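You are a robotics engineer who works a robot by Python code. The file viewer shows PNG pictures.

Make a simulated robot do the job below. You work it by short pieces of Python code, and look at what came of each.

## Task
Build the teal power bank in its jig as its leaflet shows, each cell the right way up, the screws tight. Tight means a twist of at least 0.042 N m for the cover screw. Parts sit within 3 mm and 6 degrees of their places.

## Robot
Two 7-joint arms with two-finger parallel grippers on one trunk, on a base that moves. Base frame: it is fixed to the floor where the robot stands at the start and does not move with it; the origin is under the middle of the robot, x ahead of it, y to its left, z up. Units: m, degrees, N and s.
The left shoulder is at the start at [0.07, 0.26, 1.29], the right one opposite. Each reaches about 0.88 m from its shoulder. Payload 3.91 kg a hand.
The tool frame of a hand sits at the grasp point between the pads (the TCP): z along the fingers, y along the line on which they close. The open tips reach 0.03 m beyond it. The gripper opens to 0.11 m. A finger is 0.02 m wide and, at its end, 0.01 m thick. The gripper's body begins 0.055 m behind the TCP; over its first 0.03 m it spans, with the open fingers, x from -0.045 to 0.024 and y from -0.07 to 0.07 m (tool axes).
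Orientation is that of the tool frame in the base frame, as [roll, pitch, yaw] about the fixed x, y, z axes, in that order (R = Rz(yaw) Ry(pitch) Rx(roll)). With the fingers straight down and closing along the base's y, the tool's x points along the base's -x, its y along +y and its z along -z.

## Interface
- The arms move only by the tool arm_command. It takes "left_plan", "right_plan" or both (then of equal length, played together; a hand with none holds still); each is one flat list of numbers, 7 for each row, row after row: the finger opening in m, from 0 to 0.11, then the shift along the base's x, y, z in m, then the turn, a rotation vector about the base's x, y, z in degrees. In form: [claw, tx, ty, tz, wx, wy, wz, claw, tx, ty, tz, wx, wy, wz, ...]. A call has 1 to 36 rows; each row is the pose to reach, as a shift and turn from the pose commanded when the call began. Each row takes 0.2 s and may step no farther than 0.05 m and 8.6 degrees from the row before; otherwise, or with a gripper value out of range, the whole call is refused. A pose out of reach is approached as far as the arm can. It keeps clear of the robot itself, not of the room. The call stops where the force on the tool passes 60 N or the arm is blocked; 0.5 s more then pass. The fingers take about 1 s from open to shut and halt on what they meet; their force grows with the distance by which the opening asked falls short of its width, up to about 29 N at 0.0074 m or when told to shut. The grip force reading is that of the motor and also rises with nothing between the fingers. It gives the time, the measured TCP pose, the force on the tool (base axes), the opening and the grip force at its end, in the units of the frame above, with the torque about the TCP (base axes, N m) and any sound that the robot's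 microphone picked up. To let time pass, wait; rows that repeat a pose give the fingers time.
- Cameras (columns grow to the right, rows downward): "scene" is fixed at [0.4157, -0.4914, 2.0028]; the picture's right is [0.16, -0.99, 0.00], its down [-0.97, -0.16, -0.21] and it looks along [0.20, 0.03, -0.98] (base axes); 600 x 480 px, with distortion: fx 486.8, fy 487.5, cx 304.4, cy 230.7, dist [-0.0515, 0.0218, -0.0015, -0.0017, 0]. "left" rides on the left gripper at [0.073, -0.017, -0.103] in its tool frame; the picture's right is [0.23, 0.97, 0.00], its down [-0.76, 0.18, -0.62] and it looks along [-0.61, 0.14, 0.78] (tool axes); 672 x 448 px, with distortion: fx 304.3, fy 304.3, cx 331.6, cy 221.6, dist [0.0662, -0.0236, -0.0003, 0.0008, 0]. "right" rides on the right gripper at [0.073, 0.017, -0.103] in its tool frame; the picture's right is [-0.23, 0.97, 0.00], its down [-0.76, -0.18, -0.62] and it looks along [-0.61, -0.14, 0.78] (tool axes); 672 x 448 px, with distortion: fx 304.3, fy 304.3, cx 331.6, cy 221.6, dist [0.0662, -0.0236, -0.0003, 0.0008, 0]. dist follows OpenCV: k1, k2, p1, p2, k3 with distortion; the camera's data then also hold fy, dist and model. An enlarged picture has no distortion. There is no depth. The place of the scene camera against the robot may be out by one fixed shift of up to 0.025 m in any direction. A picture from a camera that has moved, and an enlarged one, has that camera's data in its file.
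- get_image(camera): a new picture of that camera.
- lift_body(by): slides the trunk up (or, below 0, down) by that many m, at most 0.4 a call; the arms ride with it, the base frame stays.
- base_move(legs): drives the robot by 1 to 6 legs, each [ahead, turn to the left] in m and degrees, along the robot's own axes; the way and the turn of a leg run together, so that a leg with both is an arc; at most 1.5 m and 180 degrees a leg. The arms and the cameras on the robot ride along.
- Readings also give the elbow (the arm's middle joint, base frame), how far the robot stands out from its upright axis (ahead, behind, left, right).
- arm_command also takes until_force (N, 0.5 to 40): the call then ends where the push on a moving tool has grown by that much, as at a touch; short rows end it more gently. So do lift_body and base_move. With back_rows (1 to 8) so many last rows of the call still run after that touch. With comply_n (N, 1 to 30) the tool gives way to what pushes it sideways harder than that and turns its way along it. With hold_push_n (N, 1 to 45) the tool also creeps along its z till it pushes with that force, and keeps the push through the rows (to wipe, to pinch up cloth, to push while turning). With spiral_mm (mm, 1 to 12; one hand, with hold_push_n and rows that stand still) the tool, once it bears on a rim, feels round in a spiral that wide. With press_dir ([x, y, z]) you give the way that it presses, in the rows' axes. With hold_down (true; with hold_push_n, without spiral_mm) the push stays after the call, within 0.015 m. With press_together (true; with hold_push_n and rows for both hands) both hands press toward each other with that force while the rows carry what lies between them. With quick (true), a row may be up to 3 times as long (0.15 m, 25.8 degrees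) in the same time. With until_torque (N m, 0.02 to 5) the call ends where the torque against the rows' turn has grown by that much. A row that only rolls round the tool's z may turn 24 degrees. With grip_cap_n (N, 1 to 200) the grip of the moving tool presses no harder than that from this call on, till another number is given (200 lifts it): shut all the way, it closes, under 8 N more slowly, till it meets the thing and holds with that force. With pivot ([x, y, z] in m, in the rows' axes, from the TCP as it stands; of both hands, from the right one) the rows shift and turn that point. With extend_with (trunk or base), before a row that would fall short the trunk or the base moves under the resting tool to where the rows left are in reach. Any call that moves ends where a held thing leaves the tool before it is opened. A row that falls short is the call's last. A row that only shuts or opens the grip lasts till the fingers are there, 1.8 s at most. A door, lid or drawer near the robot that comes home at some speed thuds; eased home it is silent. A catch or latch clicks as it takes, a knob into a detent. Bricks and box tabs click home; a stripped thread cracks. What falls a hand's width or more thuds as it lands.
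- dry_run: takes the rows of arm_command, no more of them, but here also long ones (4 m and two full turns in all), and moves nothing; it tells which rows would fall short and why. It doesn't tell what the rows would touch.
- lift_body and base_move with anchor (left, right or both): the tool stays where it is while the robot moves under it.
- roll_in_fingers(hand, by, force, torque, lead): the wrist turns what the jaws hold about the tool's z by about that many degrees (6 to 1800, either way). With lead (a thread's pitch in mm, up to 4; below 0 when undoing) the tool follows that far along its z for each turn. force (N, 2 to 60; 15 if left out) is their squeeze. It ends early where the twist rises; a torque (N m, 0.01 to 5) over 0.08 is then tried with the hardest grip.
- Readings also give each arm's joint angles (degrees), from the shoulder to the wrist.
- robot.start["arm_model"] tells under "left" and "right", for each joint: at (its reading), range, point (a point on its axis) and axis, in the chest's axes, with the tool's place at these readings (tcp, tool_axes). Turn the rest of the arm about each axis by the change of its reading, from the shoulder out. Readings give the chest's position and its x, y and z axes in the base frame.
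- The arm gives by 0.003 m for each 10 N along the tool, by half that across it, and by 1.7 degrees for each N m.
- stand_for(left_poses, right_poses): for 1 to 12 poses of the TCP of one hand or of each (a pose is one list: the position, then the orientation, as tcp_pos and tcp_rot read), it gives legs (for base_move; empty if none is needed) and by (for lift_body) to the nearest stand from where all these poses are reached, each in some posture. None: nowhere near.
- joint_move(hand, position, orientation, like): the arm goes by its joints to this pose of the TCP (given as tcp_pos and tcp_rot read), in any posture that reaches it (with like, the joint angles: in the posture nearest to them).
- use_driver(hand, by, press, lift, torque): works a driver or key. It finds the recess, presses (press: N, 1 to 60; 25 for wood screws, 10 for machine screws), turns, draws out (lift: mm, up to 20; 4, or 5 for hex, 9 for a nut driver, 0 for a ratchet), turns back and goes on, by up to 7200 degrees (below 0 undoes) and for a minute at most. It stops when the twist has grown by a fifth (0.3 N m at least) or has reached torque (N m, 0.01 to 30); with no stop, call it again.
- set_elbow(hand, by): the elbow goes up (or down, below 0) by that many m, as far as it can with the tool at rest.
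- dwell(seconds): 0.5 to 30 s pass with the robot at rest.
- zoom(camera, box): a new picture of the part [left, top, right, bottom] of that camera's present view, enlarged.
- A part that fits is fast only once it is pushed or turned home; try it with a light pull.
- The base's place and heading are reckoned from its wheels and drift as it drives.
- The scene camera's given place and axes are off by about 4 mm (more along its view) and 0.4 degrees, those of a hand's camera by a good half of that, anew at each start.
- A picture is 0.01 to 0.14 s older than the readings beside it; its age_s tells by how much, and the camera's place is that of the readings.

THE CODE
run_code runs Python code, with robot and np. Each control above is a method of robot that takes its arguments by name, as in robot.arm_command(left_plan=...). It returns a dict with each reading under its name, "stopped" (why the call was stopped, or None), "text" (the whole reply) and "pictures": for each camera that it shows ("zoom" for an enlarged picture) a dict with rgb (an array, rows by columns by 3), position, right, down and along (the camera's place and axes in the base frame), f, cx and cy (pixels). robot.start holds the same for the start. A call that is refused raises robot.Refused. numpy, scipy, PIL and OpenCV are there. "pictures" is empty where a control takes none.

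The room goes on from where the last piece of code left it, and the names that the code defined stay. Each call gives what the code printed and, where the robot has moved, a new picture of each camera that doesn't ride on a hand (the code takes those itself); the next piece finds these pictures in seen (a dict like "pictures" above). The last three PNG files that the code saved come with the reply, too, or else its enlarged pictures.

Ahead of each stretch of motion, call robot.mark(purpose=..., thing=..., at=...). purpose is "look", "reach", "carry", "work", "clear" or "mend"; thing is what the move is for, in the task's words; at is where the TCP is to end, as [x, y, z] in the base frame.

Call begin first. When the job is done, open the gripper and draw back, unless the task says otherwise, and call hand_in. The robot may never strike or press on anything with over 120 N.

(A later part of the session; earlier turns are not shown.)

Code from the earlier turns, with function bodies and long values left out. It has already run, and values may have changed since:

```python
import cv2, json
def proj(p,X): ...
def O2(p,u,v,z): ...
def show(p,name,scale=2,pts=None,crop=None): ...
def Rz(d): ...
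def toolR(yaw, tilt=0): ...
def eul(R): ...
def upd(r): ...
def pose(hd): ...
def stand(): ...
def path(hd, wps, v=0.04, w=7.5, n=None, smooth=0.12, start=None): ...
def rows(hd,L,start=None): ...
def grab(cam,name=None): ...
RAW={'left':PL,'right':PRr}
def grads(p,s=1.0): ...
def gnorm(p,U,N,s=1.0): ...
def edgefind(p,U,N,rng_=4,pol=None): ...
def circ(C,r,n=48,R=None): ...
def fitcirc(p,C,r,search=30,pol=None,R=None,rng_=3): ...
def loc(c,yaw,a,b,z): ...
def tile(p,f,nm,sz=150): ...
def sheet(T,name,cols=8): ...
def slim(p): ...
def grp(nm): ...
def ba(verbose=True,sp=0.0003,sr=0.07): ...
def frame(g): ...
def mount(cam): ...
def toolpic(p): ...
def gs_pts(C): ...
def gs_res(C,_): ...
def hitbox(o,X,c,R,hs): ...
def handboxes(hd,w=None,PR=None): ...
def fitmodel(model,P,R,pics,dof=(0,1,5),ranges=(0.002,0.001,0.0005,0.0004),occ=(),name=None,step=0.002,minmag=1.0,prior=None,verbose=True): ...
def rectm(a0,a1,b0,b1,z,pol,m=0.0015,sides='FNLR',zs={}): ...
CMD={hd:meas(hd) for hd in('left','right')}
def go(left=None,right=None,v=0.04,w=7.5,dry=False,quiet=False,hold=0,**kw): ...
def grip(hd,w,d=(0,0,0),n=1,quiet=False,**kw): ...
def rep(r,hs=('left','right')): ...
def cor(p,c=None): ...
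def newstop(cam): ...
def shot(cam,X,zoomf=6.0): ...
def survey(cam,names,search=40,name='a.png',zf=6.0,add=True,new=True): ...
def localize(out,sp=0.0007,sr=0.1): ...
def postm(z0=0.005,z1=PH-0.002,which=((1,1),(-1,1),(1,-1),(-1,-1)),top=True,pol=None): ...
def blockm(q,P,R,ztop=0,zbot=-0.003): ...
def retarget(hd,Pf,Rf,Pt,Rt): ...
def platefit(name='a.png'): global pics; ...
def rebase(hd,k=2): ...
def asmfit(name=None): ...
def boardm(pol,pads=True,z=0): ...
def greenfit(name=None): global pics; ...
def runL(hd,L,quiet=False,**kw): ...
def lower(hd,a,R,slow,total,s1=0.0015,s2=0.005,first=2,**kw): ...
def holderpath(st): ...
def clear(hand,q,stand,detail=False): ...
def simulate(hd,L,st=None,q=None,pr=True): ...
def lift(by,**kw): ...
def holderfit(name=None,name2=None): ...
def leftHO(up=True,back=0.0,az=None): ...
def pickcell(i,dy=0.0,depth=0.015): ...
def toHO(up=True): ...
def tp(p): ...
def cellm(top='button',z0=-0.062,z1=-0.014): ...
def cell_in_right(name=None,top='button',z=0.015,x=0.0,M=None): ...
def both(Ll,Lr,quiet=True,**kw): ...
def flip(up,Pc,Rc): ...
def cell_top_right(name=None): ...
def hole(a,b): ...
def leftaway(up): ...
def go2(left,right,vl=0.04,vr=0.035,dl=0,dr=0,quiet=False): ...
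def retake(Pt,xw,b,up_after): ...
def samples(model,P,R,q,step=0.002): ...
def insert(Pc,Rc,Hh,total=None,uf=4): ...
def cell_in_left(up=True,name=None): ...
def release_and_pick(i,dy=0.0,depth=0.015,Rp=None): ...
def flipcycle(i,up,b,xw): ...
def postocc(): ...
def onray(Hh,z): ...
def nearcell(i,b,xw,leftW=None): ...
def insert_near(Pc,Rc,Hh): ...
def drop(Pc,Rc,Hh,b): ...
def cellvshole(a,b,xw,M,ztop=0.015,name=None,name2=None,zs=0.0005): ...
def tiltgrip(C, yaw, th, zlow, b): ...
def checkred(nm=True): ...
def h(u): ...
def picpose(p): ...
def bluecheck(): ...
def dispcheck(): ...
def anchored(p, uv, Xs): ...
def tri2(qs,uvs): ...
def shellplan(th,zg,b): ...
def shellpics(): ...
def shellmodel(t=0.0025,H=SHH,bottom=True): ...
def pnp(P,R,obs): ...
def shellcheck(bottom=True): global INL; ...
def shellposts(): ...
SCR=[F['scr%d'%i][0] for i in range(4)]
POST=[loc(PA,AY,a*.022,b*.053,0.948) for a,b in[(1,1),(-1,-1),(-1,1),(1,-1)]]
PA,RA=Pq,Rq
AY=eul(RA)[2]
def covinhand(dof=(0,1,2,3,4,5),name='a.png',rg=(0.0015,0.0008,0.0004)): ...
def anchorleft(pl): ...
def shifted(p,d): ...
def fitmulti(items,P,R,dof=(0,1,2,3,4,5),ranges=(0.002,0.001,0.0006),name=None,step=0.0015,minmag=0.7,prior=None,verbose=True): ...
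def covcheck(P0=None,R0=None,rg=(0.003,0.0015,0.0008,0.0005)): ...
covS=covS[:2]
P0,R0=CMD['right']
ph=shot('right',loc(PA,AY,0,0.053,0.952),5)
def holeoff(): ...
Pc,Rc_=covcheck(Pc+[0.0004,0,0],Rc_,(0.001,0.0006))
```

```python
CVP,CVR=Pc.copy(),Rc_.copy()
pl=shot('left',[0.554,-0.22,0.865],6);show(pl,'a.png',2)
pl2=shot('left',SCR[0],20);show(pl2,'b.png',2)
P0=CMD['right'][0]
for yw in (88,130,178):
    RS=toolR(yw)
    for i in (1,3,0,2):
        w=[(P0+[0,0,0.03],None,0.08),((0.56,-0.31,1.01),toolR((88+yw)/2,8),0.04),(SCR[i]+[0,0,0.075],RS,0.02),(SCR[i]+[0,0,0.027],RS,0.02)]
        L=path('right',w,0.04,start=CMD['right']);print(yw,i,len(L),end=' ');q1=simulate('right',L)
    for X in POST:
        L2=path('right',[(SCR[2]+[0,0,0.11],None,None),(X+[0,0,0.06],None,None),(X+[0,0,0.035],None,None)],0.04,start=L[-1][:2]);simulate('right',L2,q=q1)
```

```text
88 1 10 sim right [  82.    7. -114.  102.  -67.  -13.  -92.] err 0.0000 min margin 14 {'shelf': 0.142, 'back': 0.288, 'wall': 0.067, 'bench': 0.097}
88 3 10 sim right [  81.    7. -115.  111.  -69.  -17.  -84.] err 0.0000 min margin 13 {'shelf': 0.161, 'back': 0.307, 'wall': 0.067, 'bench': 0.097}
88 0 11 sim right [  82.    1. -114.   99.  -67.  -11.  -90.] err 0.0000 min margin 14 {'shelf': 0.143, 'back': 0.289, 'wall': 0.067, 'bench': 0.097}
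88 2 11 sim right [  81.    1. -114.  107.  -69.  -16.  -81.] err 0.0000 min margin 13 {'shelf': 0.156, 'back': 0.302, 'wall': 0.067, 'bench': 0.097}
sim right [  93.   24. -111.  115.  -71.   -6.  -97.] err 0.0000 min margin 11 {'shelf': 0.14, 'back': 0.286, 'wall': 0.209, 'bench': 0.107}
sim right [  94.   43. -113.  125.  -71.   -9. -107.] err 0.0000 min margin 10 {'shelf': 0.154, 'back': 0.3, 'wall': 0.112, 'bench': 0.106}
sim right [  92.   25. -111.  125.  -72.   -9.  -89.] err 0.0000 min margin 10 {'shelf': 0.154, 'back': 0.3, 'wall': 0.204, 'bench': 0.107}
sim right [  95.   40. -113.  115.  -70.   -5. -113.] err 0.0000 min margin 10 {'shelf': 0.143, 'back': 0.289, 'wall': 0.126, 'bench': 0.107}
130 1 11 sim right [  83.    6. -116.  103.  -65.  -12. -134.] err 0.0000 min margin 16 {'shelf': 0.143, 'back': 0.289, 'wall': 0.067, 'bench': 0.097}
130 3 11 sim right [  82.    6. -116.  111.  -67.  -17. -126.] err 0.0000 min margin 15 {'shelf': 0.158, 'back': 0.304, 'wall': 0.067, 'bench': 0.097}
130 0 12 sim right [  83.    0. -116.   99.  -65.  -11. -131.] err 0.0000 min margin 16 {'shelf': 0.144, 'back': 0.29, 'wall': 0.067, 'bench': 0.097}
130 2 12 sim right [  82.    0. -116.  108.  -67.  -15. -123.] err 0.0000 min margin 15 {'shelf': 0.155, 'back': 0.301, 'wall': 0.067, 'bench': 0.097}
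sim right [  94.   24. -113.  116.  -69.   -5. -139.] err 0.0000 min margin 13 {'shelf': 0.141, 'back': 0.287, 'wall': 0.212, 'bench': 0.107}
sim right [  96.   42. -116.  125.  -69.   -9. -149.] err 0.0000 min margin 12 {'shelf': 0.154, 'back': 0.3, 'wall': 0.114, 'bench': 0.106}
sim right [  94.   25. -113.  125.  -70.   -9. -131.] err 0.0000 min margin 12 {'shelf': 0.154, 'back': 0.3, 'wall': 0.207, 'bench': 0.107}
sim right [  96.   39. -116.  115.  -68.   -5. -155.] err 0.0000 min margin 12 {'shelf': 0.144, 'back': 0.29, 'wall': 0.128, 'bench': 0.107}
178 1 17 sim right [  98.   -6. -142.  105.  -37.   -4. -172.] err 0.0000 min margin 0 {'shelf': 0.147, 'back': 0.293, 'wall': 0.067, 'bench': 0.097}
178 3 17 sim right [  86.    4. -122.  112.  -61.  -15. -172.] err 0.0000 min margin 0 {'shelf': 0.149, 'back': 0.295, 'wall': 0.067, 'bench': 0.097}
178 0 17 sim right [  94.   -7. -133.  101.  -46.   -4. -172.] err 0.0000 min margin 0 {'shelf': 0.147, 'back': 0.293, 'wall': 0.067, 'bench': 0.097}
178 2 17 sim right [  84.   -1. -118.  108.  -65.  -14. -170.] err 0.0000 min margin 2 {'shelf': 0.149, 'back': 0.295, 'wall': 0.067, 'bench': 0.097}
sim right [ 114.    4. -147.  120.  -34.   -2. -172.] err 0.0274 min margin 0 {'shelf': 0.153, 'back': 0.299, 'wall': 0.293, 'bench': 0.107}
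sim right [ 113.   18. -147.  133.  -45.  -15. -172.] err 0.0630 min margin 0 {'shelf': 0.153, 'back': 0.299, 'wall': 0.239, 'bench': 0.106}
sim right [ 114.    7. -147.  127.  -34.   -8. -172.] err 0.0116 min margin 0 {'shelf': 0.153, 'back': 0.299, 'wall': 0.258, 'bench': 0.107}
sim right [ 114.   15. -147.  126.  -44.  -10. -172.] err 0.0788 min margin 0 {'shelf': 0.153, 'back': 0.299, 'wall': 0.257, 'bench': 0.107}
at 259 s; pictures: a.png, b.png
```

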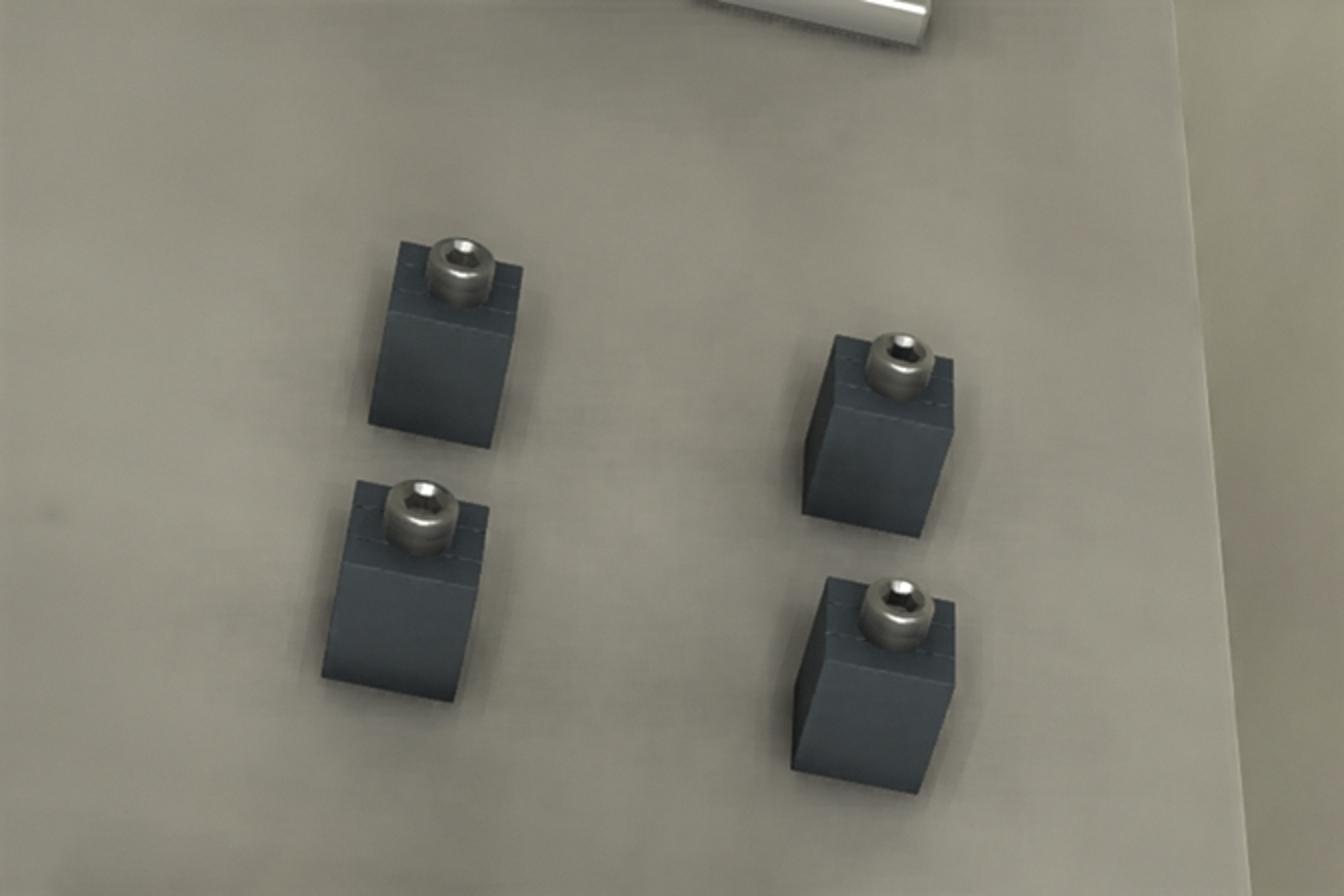

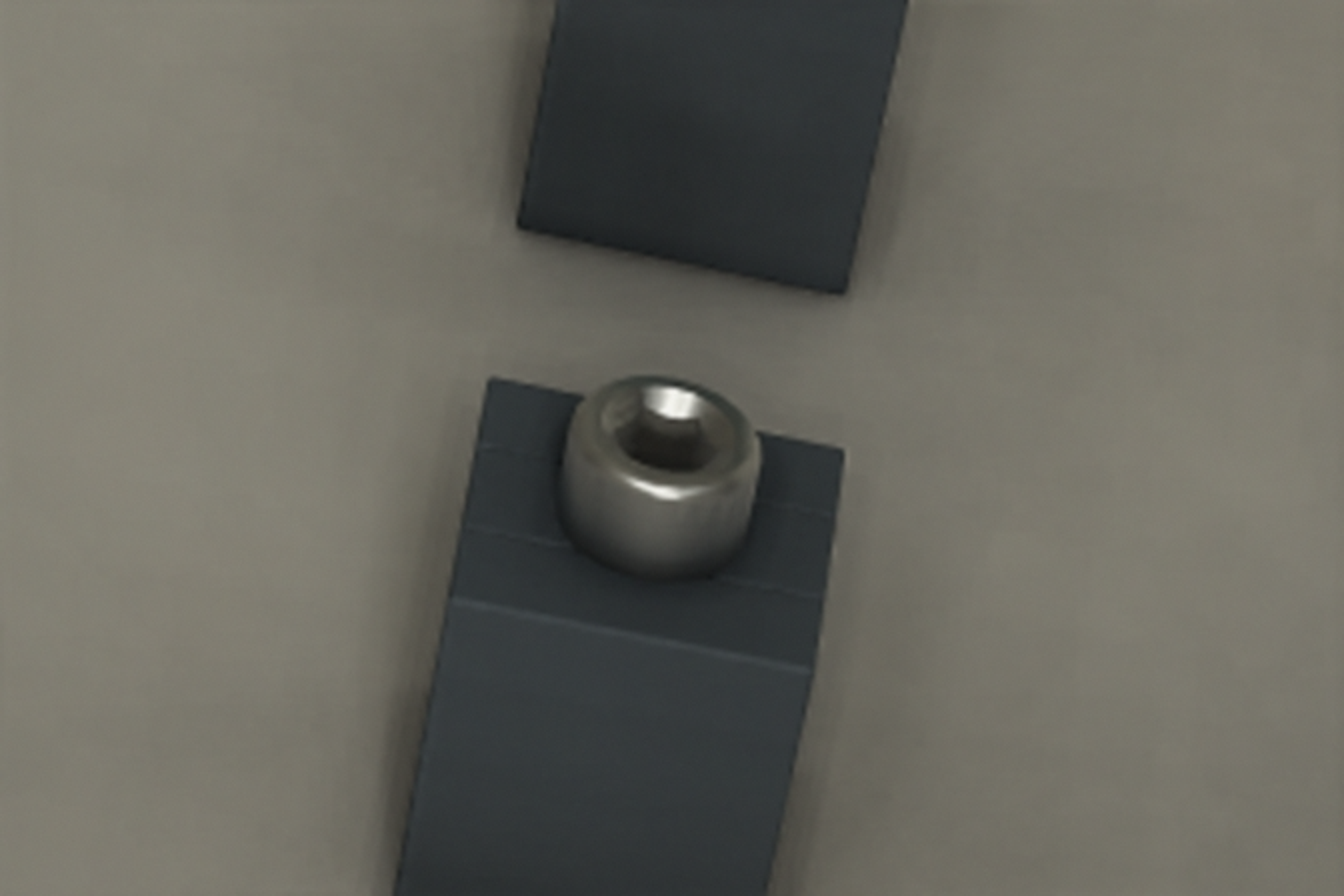

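```python
RS=toolR(88);GZ=0.8636+0.0008+0.03
pre=np.r_[SCR[1][:2],GZ+0.008]
w=[(P0+[0,0,0.028],None,0.078),((0.565,-0.31,1.012),toolR(88,8),0.045),(pre+[0,-0.004,0.05],RS,0.018),(pre,RS,0.018)]
robot.mark(purpose='clear',thing='black cover',at=[float(x) for x in P0+[0,0,0.028]])
grip('right',0.078,quiet=True)
L=path('right',w,0.04,start=CMD['right']);simulate('right',L)
robot.mark(purpose='reach',thing='first cover screw',at=[float(x) for x in pre-[0,0,0.008]])
r=runL('right',L)
newstop('right');newstop('left')
ph=shot('right',SCR[1],6);show(ph,'a.png',2)
pl=shot('left',SCR[1],8);show(pl,'b.png',2)
p=shot('scene',np.r_[PA[:2],0.95],6);show(p,'c.png',2)
```

```text
sim right [  83.    7. -114.  104.  -68.  -12.  -92.] err 0.0000 min margin 14 {'shelf': 0.142, 'back': 0.288, 'wall': 0.067, 'bench': 0.105}
right meas-cmd [ 2.38  1.08  0.4  -0.09  0.3   0.1 ]
t 262.1 stopped: None
  right [0.5783, -0.2392, 0.9028] [-179.7, 0.1, 88.1] F [0.3, -0.2, -0.5] M [-0.01, -0.05, 0.01] w 0.0181 g 0.0
     q [83.5, 7.0, -113.1, 103.4, -68.0, -11.4, -91.7] {'shelf': 0.14, 'back': 0.286, 'wall': 0.319, 'bench': 0.105}
at 262 s; pictures: scene, a.png, b.png, c.png
```

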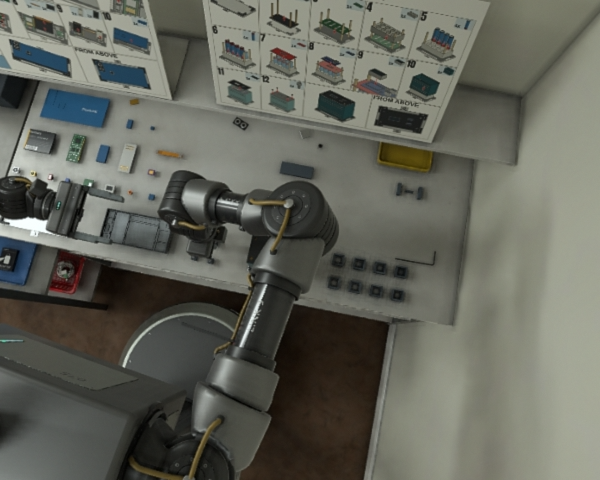

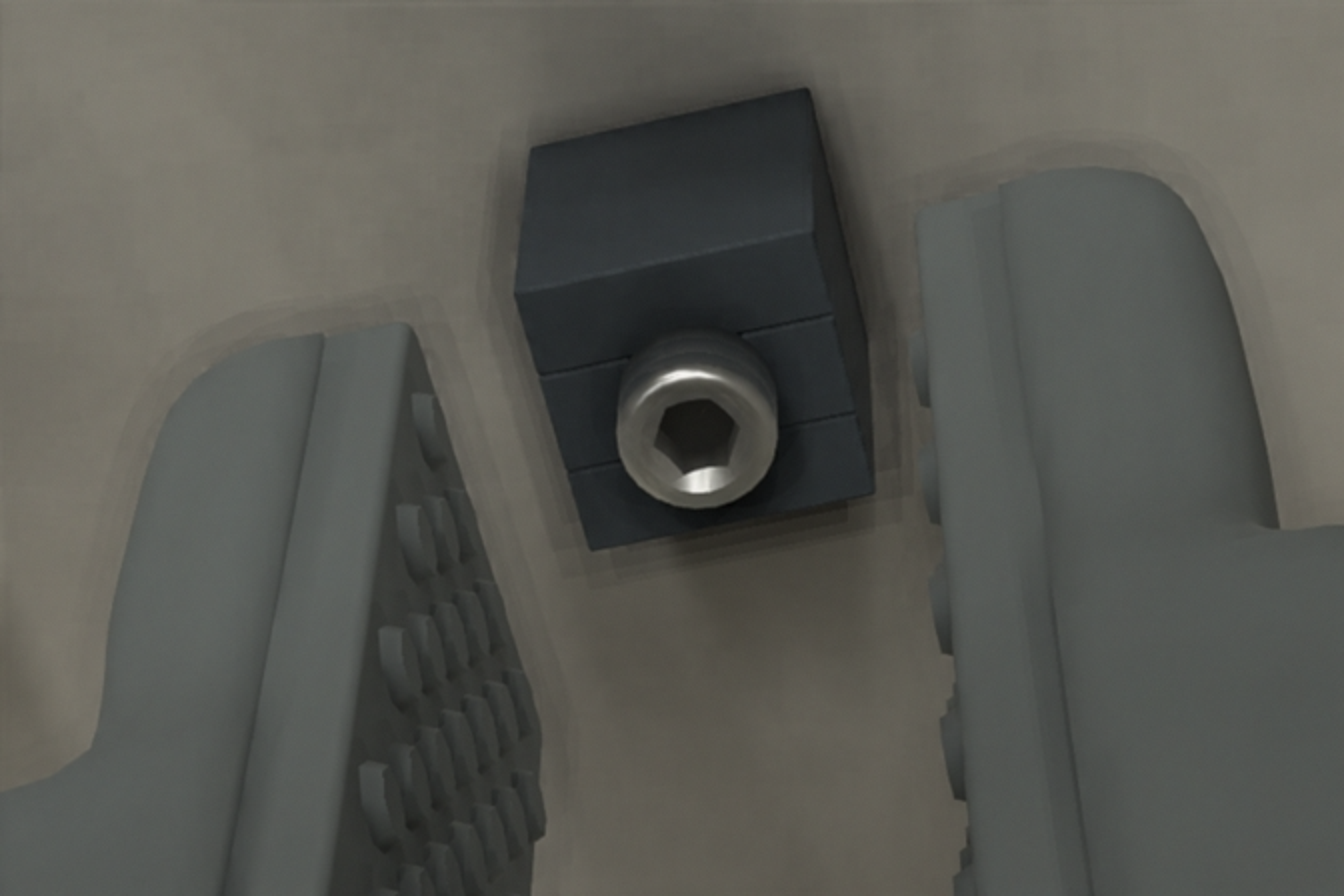

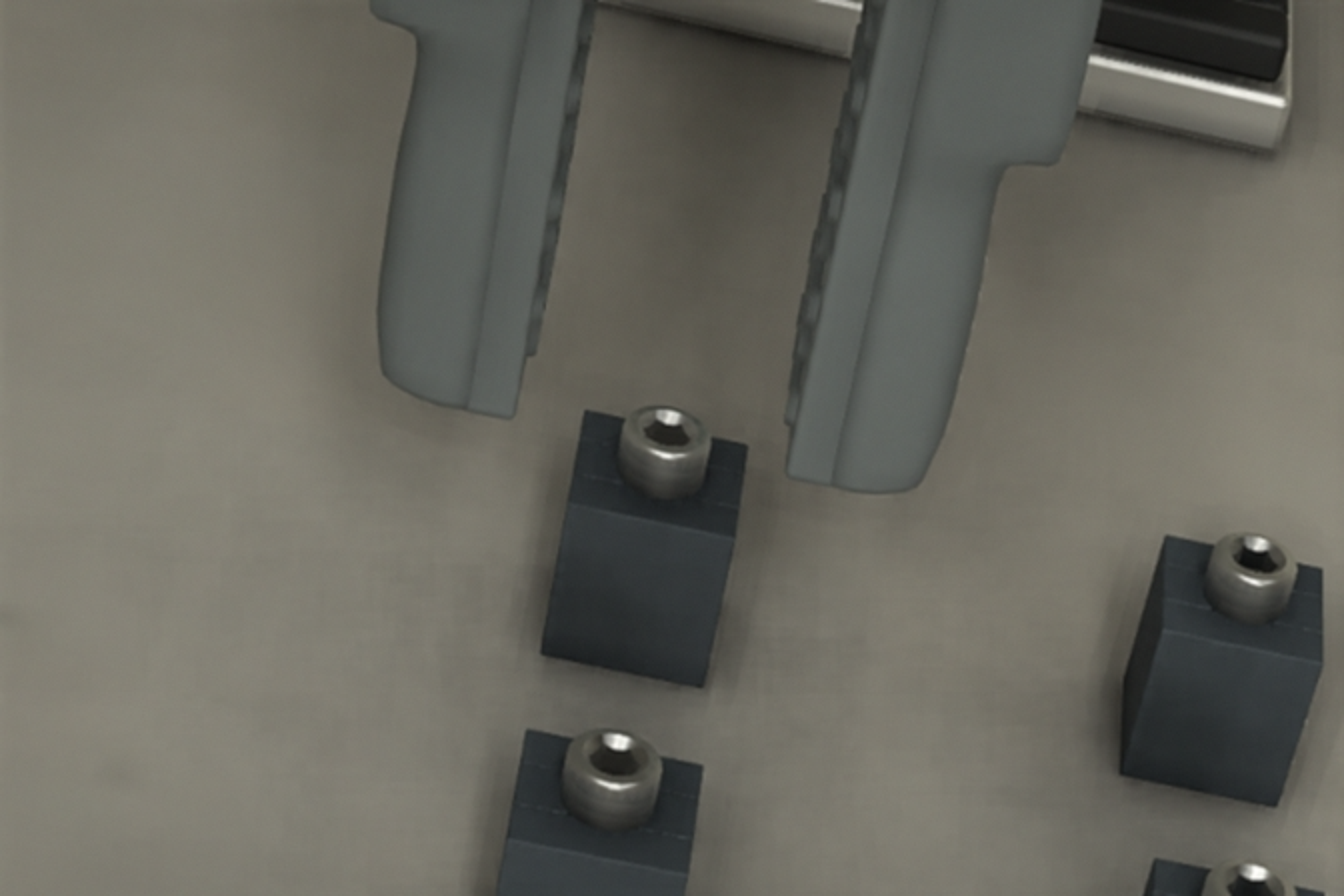

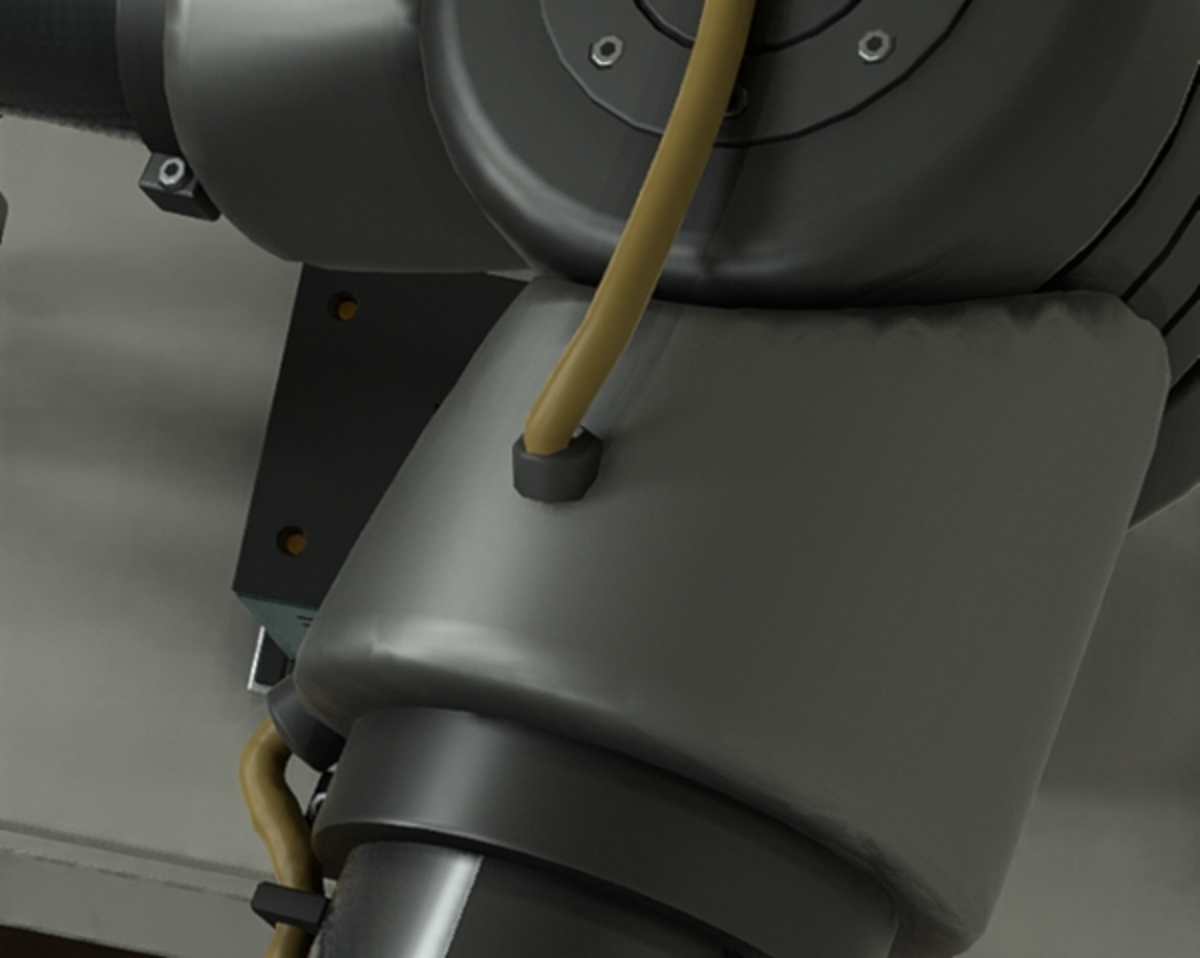

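```python
qt=cor(tp(ph));Pt,Rt=picpose(ph)
# fingertip corners in tool axes, from the right camera
def onplane(q,u,v,n,c):
    d=O2(q,u,v,q['position'][2]+1 if q['along'][2]>0 else q['position'][2]-1)-q['position'];n=np.array(n,float);return q['position']+d*(c-n@q['position'])/(n@d)
for z in (0.029,0.030,0.031):
    A_=onplane(qt,409,324,(0,0,1),z);B_=onplane(qt,918,209,(0,0,1),z);C_=onplane(qt,543,742,(0,0,1),z);print(z,(A_*1e3).round(2),(B_*1e3).round(2),(C_*1e3).round(2))
FC=[Pt+Rt@onplane(qt,u,v,(0,0,1),0.0298) for u,v in[(409,324),(918,209)]]
qL=anchored(pl,[(787,474),(515,417)],FC);qR=cor(ph)
print('left camera shift',(qL['position']-cor(pl)['position'])*1e3)
X=tri2([qL,qR],[(666,431),(697,436)]);print('head top in tool',(Rt.T@(X-Pt)*1e3).round(2),X,SCR[1])
X2=tri2([qL,qR],[(735,535),(515,294)]);X3=tri2([qL,qR],[(569,503),(813,231)]);print('block corners',(Rt.T@(X2-Pt)*1e3).round(2),(Rt.T@(X3-Pt)*1e3).round(2))
print(Pt,CMD['right'][0])
```

```text
0.029 [ 10.17 -10.19  29.  ] [10.33  9.69 29.  ] [ -9.38 -10.17  29.  ]
0.03 [  9.7 -10.4  30. ] [ 9.86  9.63 30.  ] [-10.   -10.38  30.  ]
0.031 [  9.23 -10.61  31.  ] [ 9.39  9.58 31.  ] [-10.63 -10.59  31.  ]
left camera shift [-0.0168  2.7297  0.    ]
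head top in tool [-0.18 -1.39 35.01] [ 0.5768 -0.2403  0.8667] [ 0.5759 -0.2403  0.8674]
block corners [ 5.93 -7.66 38.65] [ 5.66  4.79 39.02]
[ 0.5783 -0.2401  0.9017] [ 0.5759 -0.2403  0.9024]
at 262 s; pictures: none, as the robot has not moved
```

```python
AX=np.array([-0.0001,-0.0004,0])
r=go(right=[(CMD['right'][0]+[-0.001,0,-0.008],None,0.014)],v=0.003)
def look(X,zr=6,zl=10):
    global ph,pl,Pt,Rt
    newstop('right');newstop('left');Pt,Rt=picpose(RAW['right'])
    ph=shot('right',Pt+Rt@[0.002,0,0.031],zr);pl=shot('left',Pt+Rt@[0.002,0,0.031],zl);show(ph,'a.png',2);show(pl,'b.png',2)
look(SCR[1])
```

```text
right meas-cmd [2.48 0.78 1.1  0.01 0.3  0.1 ]
t 263.3 stopped: None
  right [0.5774, -0.2395, 0.8955] [-179.7, 0.0, 88.1] F [0.4, 0.6, -0.3] M [0.0, 0.01, 0.01] w 0.0149 g 0.0
     q [82.7, 6.9, -113.5, 102.8, -67.6, -12.0, -92.2] {'shelf': 0.14, 'back': 0.286, 'wall': 0.319, 'bench': 0.098}
at 263 s; pictures: scene, a.png, b.png
```

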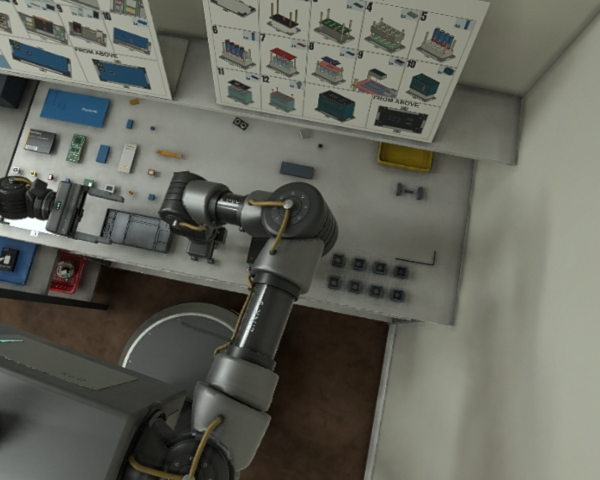

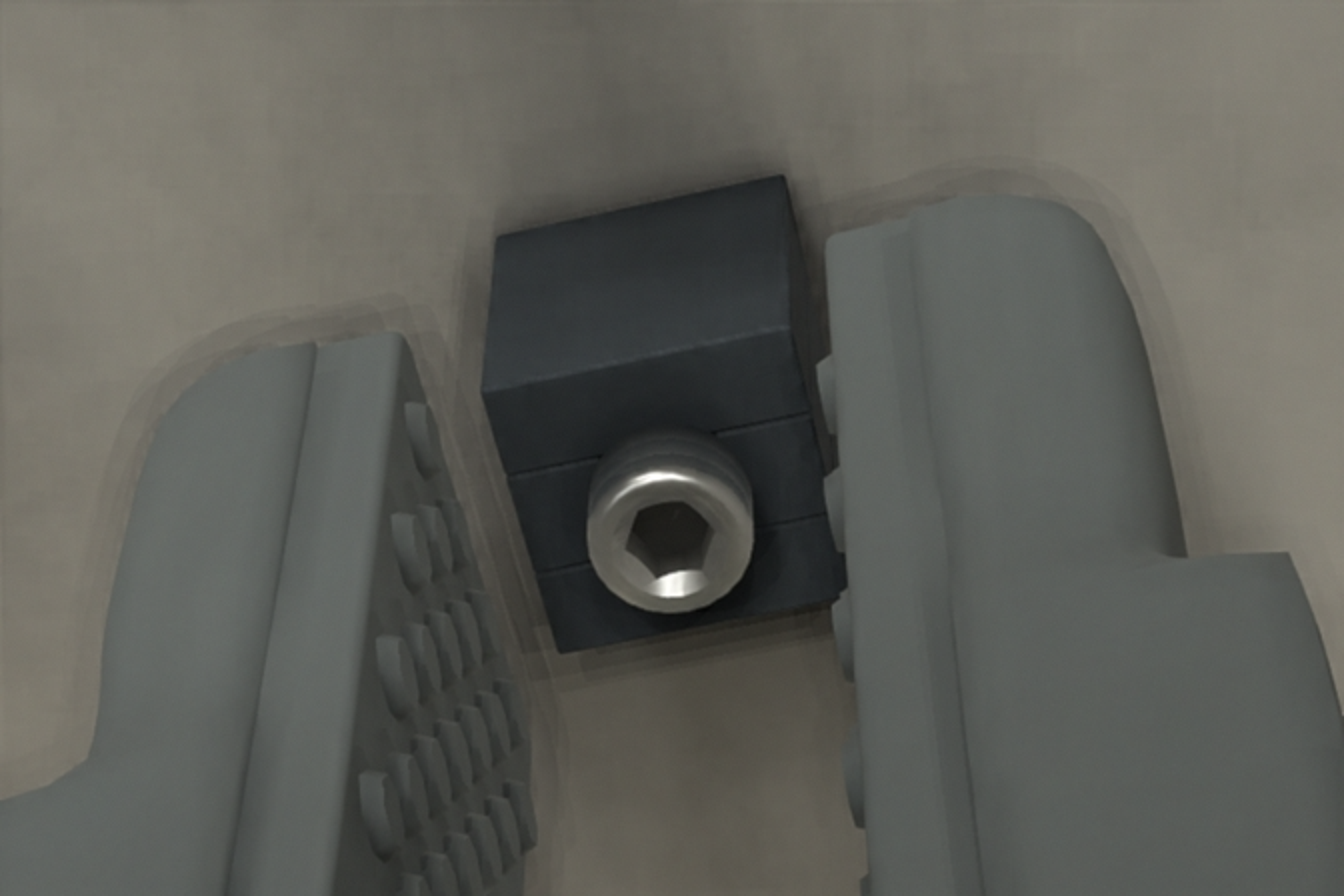

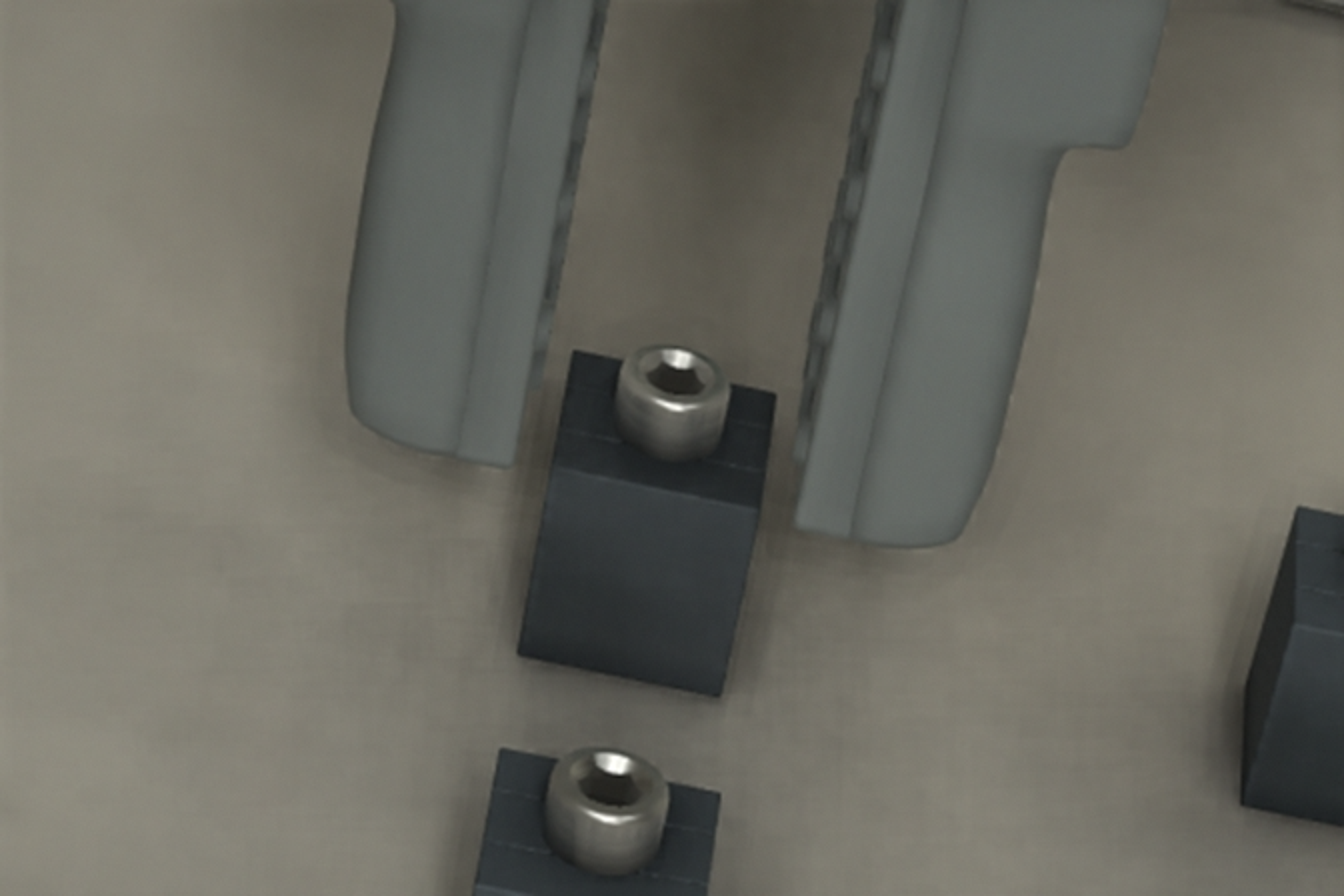

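```python
def intool(fr,fl,pts):
    qt=cor(tp(ph));FC=[Pt+Rt@onplane(qt,u,v,(0,0,1),0.0298) for u,v in fr];qL=anchored(pl,fl,FC);qR=cor(ph);out=[]
    for nm,ur,ul in pts:
        X=Rt.T@(tri2([qL,qR],[ul,ur])-Pt)-AX;print(nm,(X*1e3).round(2));out.append(X)
    return out
intool([(404,334),(826,235)],[(795,527),(512,467)],[('head',(670,541),(676,376)),('block near',(482,392),(758,508)),('block far',(791,329),(552,468))]);
```

```text
head [-0.39 -0.13 28.17]
block near [ 5.72 -6.28 31.98]
block far [ 5.35  6.12 32.41]
at 263 s; pictures: none, as the robot has not moved
```

```python
P0,R0=CMD['right'];P1=P0+[0,-0.0002,-0.0014]
r=runL('right',[(P1,R0,0.012),(P1,R0,0.010),(P1,R0,0.001)])
look(SCR[1])
```

```text
right meas-cmd [ 1.78  0.08  0.9  -0.09  0.3   0.1 ]
t 264.3 stopped: None
  right [0.5767, -0.2404, 0.8939] [-179.7, 0.1, 88.1] F [-0.9, 0.6, -0.7] M [-0.01, 0.02, -0.02] w 0.0057 g 29.1
     q [82.6, 6.9, -113.6, 102.6, -67.5, -12.1, -92.4] {'shelf': 0.139, 'back': 0.285, 'wall': 0.319, 'bench': 0.097}
at 264 s; pictures: scene, a.png, b.png
```

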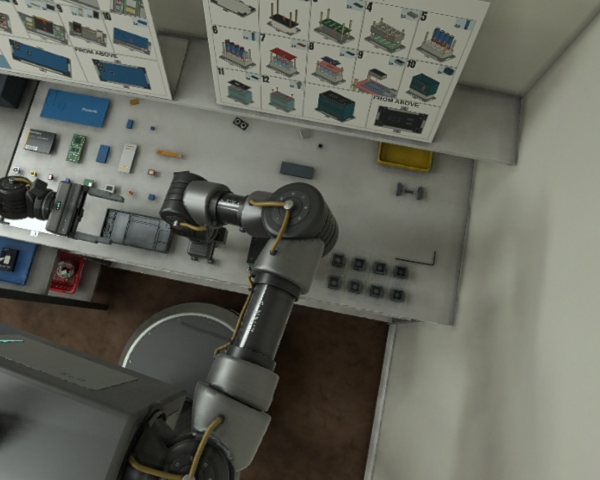

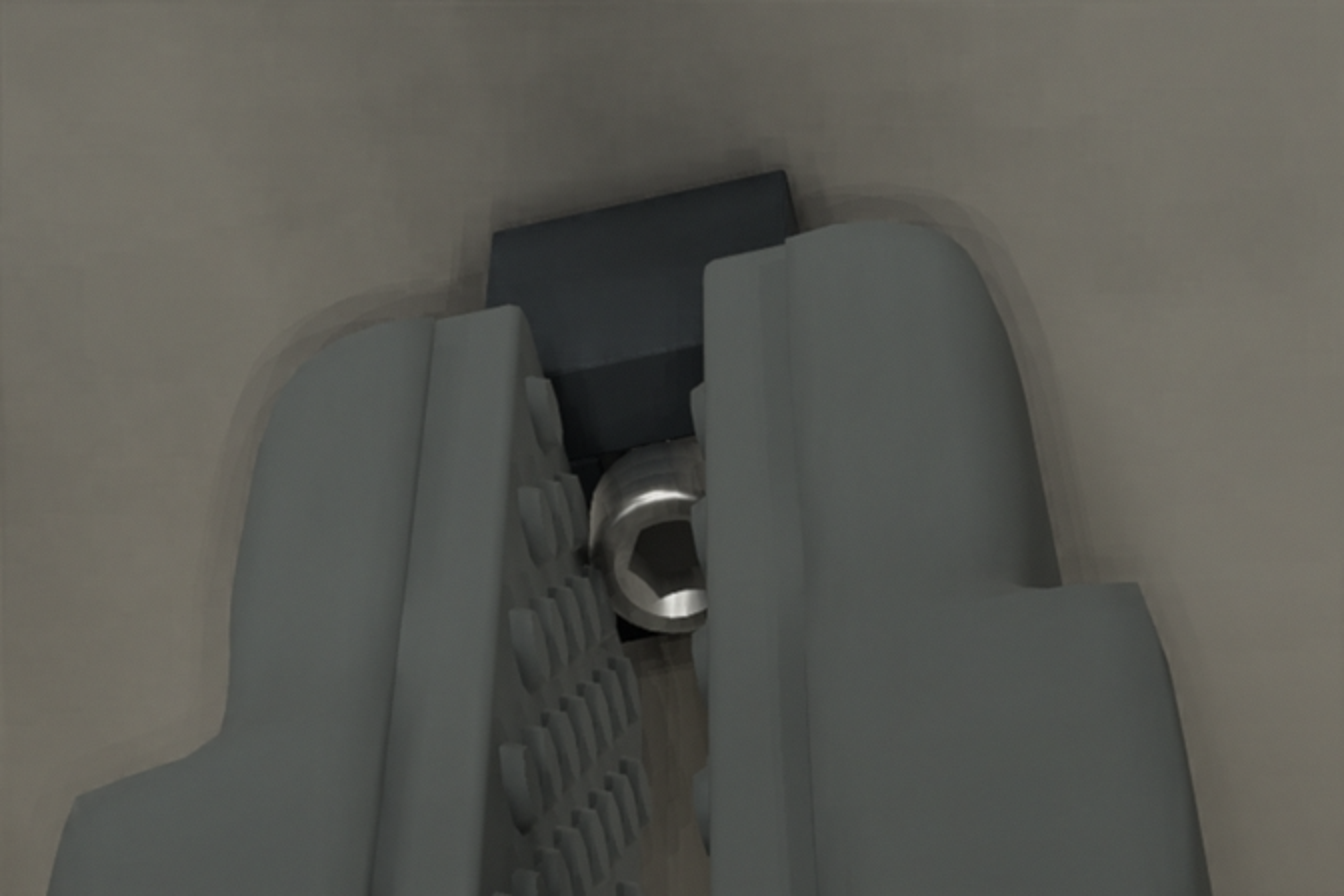

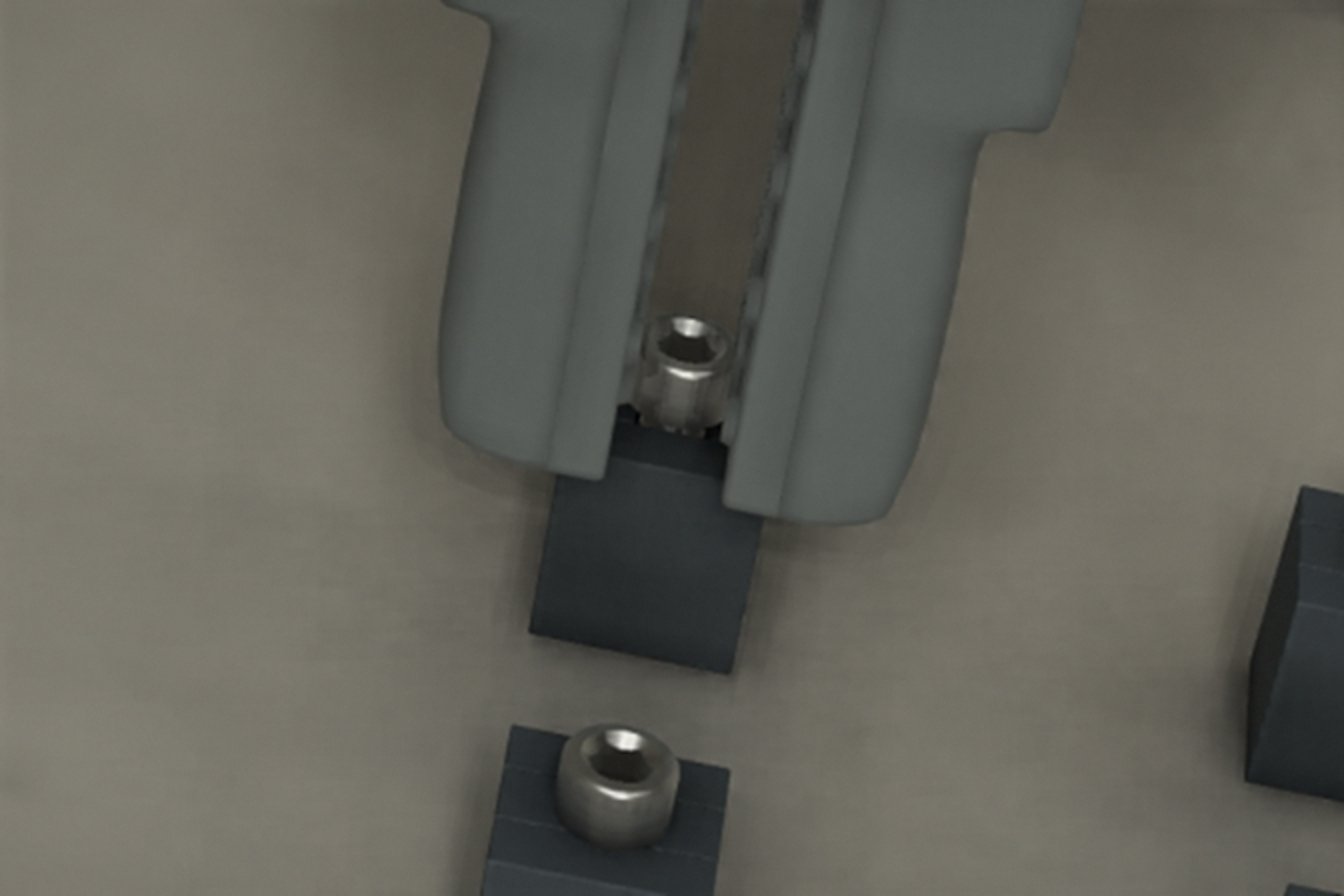

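```python
Xh=intool([(519,305),(704,263)],[(723,506),(603,480)],[('head',(672,562),(688,345))])[0]
HOLE=[loc(PA,AY,a*.022,b*.053,0.952) for a,b in[(1,1),(-1,-1),(-1,1),(1,-1)]]
P0,R0=CMD['right'];Hj=HOLE[0]+[-0.002,-0.0003,Xh[2]+0.004+0.010+0.004-0.0008];print(Hj)
w=[(P0+[0,0,0.022],None,None),((0.578,-0.27,1.008),None,None),(Hj+[0,0.006,0.012],None,None),(Hj,None,None)]
L=path('right',w,0.03,start=CMD['right']);simulate('right',L)
for P_,R_,_ in L: print((P_-[0,0,Xh[2]+0.014]).round(3),end=' ')
robot.mark(purpose='carry',thing='first cover screw',at=[float(x) for x in Hj-[0,0,0.008]])
r=runL('right',L)
look(0,6,12)
```

```text
head [-0.12 -0.02 26.01]
[ 0.5819 -0.3478  0.9952]
sim right [  95.   25. -110.  117.  -72.   -4.  -96.] err 0.0000 min margin 11 {'shelf': 0.143, 'back': 0.289, 'wall': 0.208, 'bench': 0.103}
[ 0.575 -0.24   0.86 ] [ 0.575 -0.244  0.882] [ 0.576 -0.252  0.91 ] [ 0.577 -0.26   0.938] [ 0.578 -0.273  0.961] [ 0.579 -0.297  0.968] [ 0.581 -0.326  0.967] [ 0.582 -0.344  0.962] [ 0.582 -0.348  0.955] right meas-cmd [ 2.04  0.1   0.99 -0.09  0.3   0.1 ]
t 266.6 stopped: None
  right [0.5839, -0.3477, 0.9962] [-179.7, 0.1, 88.1] F [-0.2, -0.2, -0.5] M [0.02, 0.0, 0.01] w 0.0057 g 29.3
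     q [96.3, 23.7, -113.2, 116.3, -68.9, -3.5, -96.4] {'shelf': 0.142, 'back': 0.288, 'wall': 0.213, 'bench': 0.199}
at 267 s; pictures: scene, a.png, b.png
```

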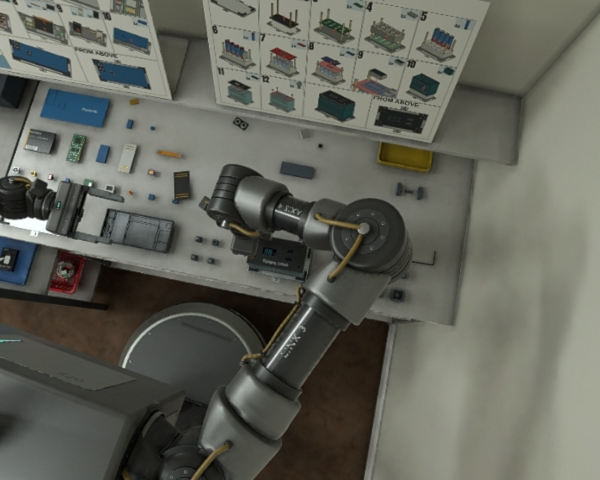

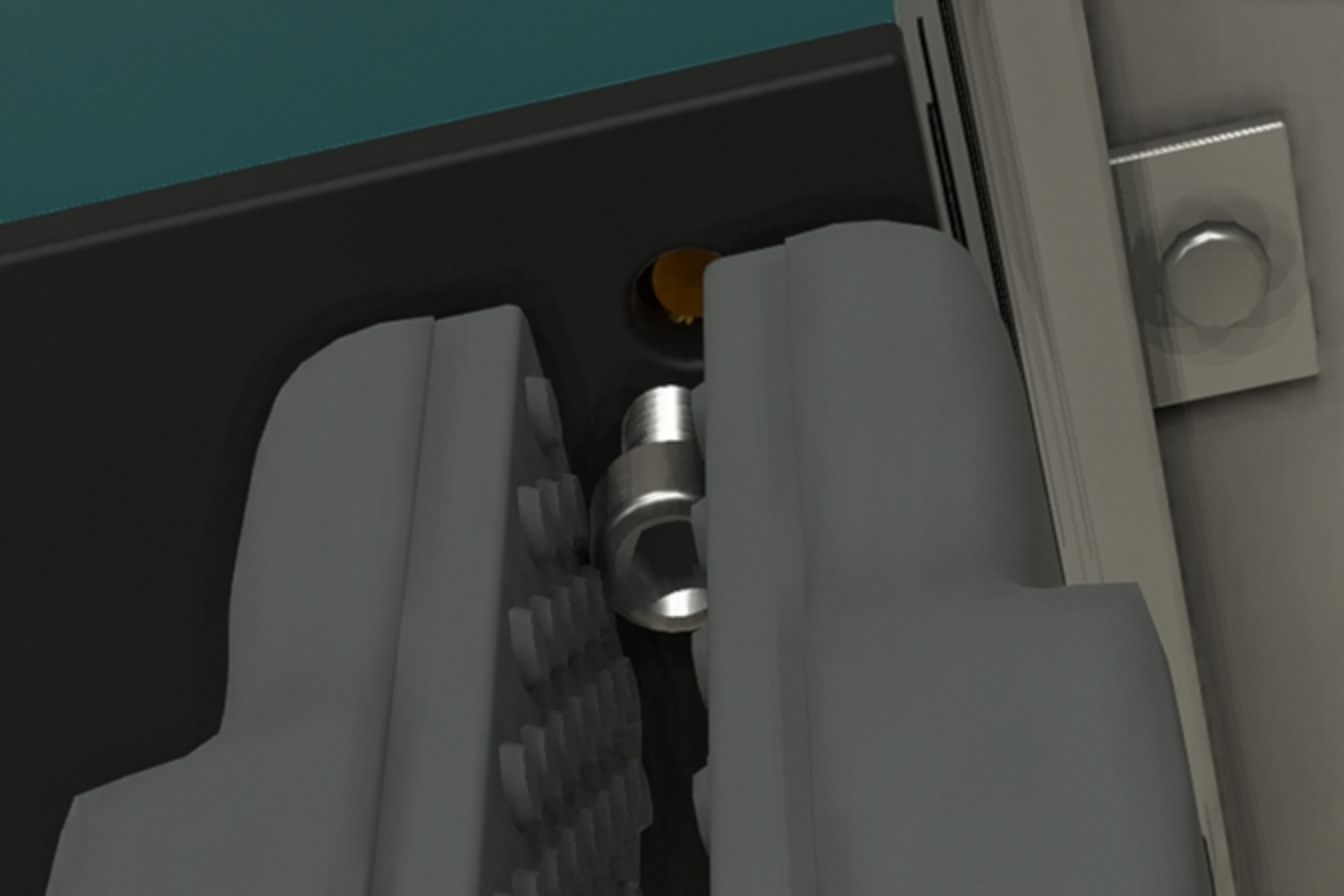

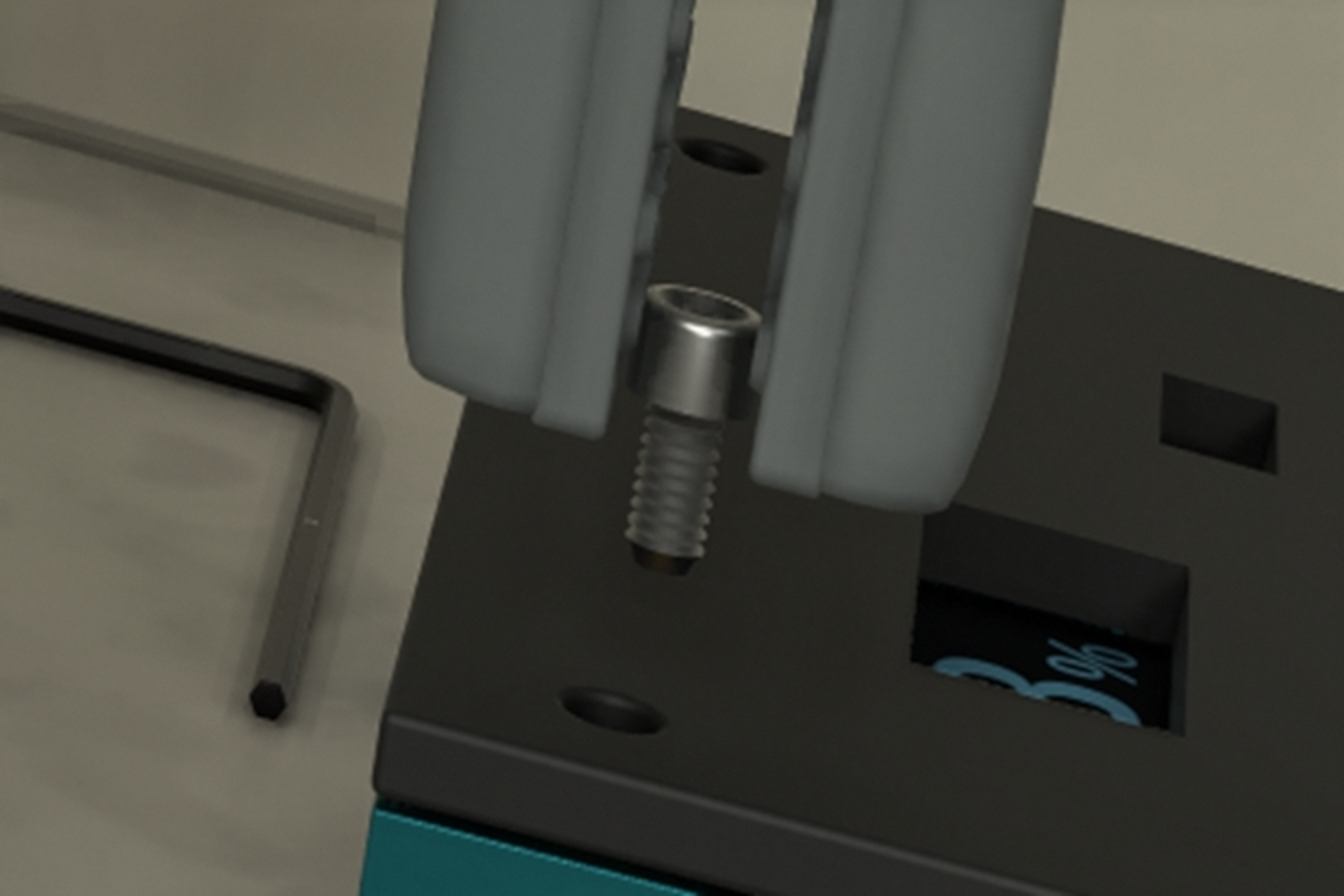

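```python
Xh,Xo=intool([(519,305),(704,263)],[(751,473),(604,440)],[('head',(672,562),(704,304)),('hole',(684,307),(614,711))])
qt=cor(tp(ph));FC=[Pt+Rt@onplane(qt,u,v,(0,0,1),0.0298) for u,v in [(519,305),(704,263)]];qL=anchored(pl,[(751,473),(604,440)],FC)
def ontool(q,u,v):   # point of a left-camera ray in the tool's y-z plane through the axis
    d=O2(q,u,v,0)-q['position'];n=Rt[:,0];return Rt.T@(q['position']+d*(n@(Pt+Rt@AX-q['position']))/(n@d)-Pt)-AX
for nm,uv in [('tip',(661,568)),('shank top',(685,410)),('crest a',(642,437)),('crest b',(626,535)),('crest c',(721,438)),('crest d',(706,537))]: print(nm,(ontool(qL,*uv)*1e3).round(2))
print('world hole - axis',Rt@(Xo-Xh*[1,1,0]),np.round(eul(Rt),2))
show(pl,'a.png',6,crop=(280,130,400,300))
```

```text
head [ 0.05  0.04 25.71]
hole [ 1.74  0.98 43.82]
tip [-0.   -0.01 37.48]
shank top [-0.    0.13 30.4 ]
crest a [ 0.    1.98 32.04]
crest b [-0.    1.96 36.45]
crest c [-0.   -1.84 31.18]
crest d [-0.   -1.95 35.61]
world hole - axis [ 0.0007  0.0015 -0.0438] [-179.67    0.17   88.15]
at 267 s; pictures: a.png
```

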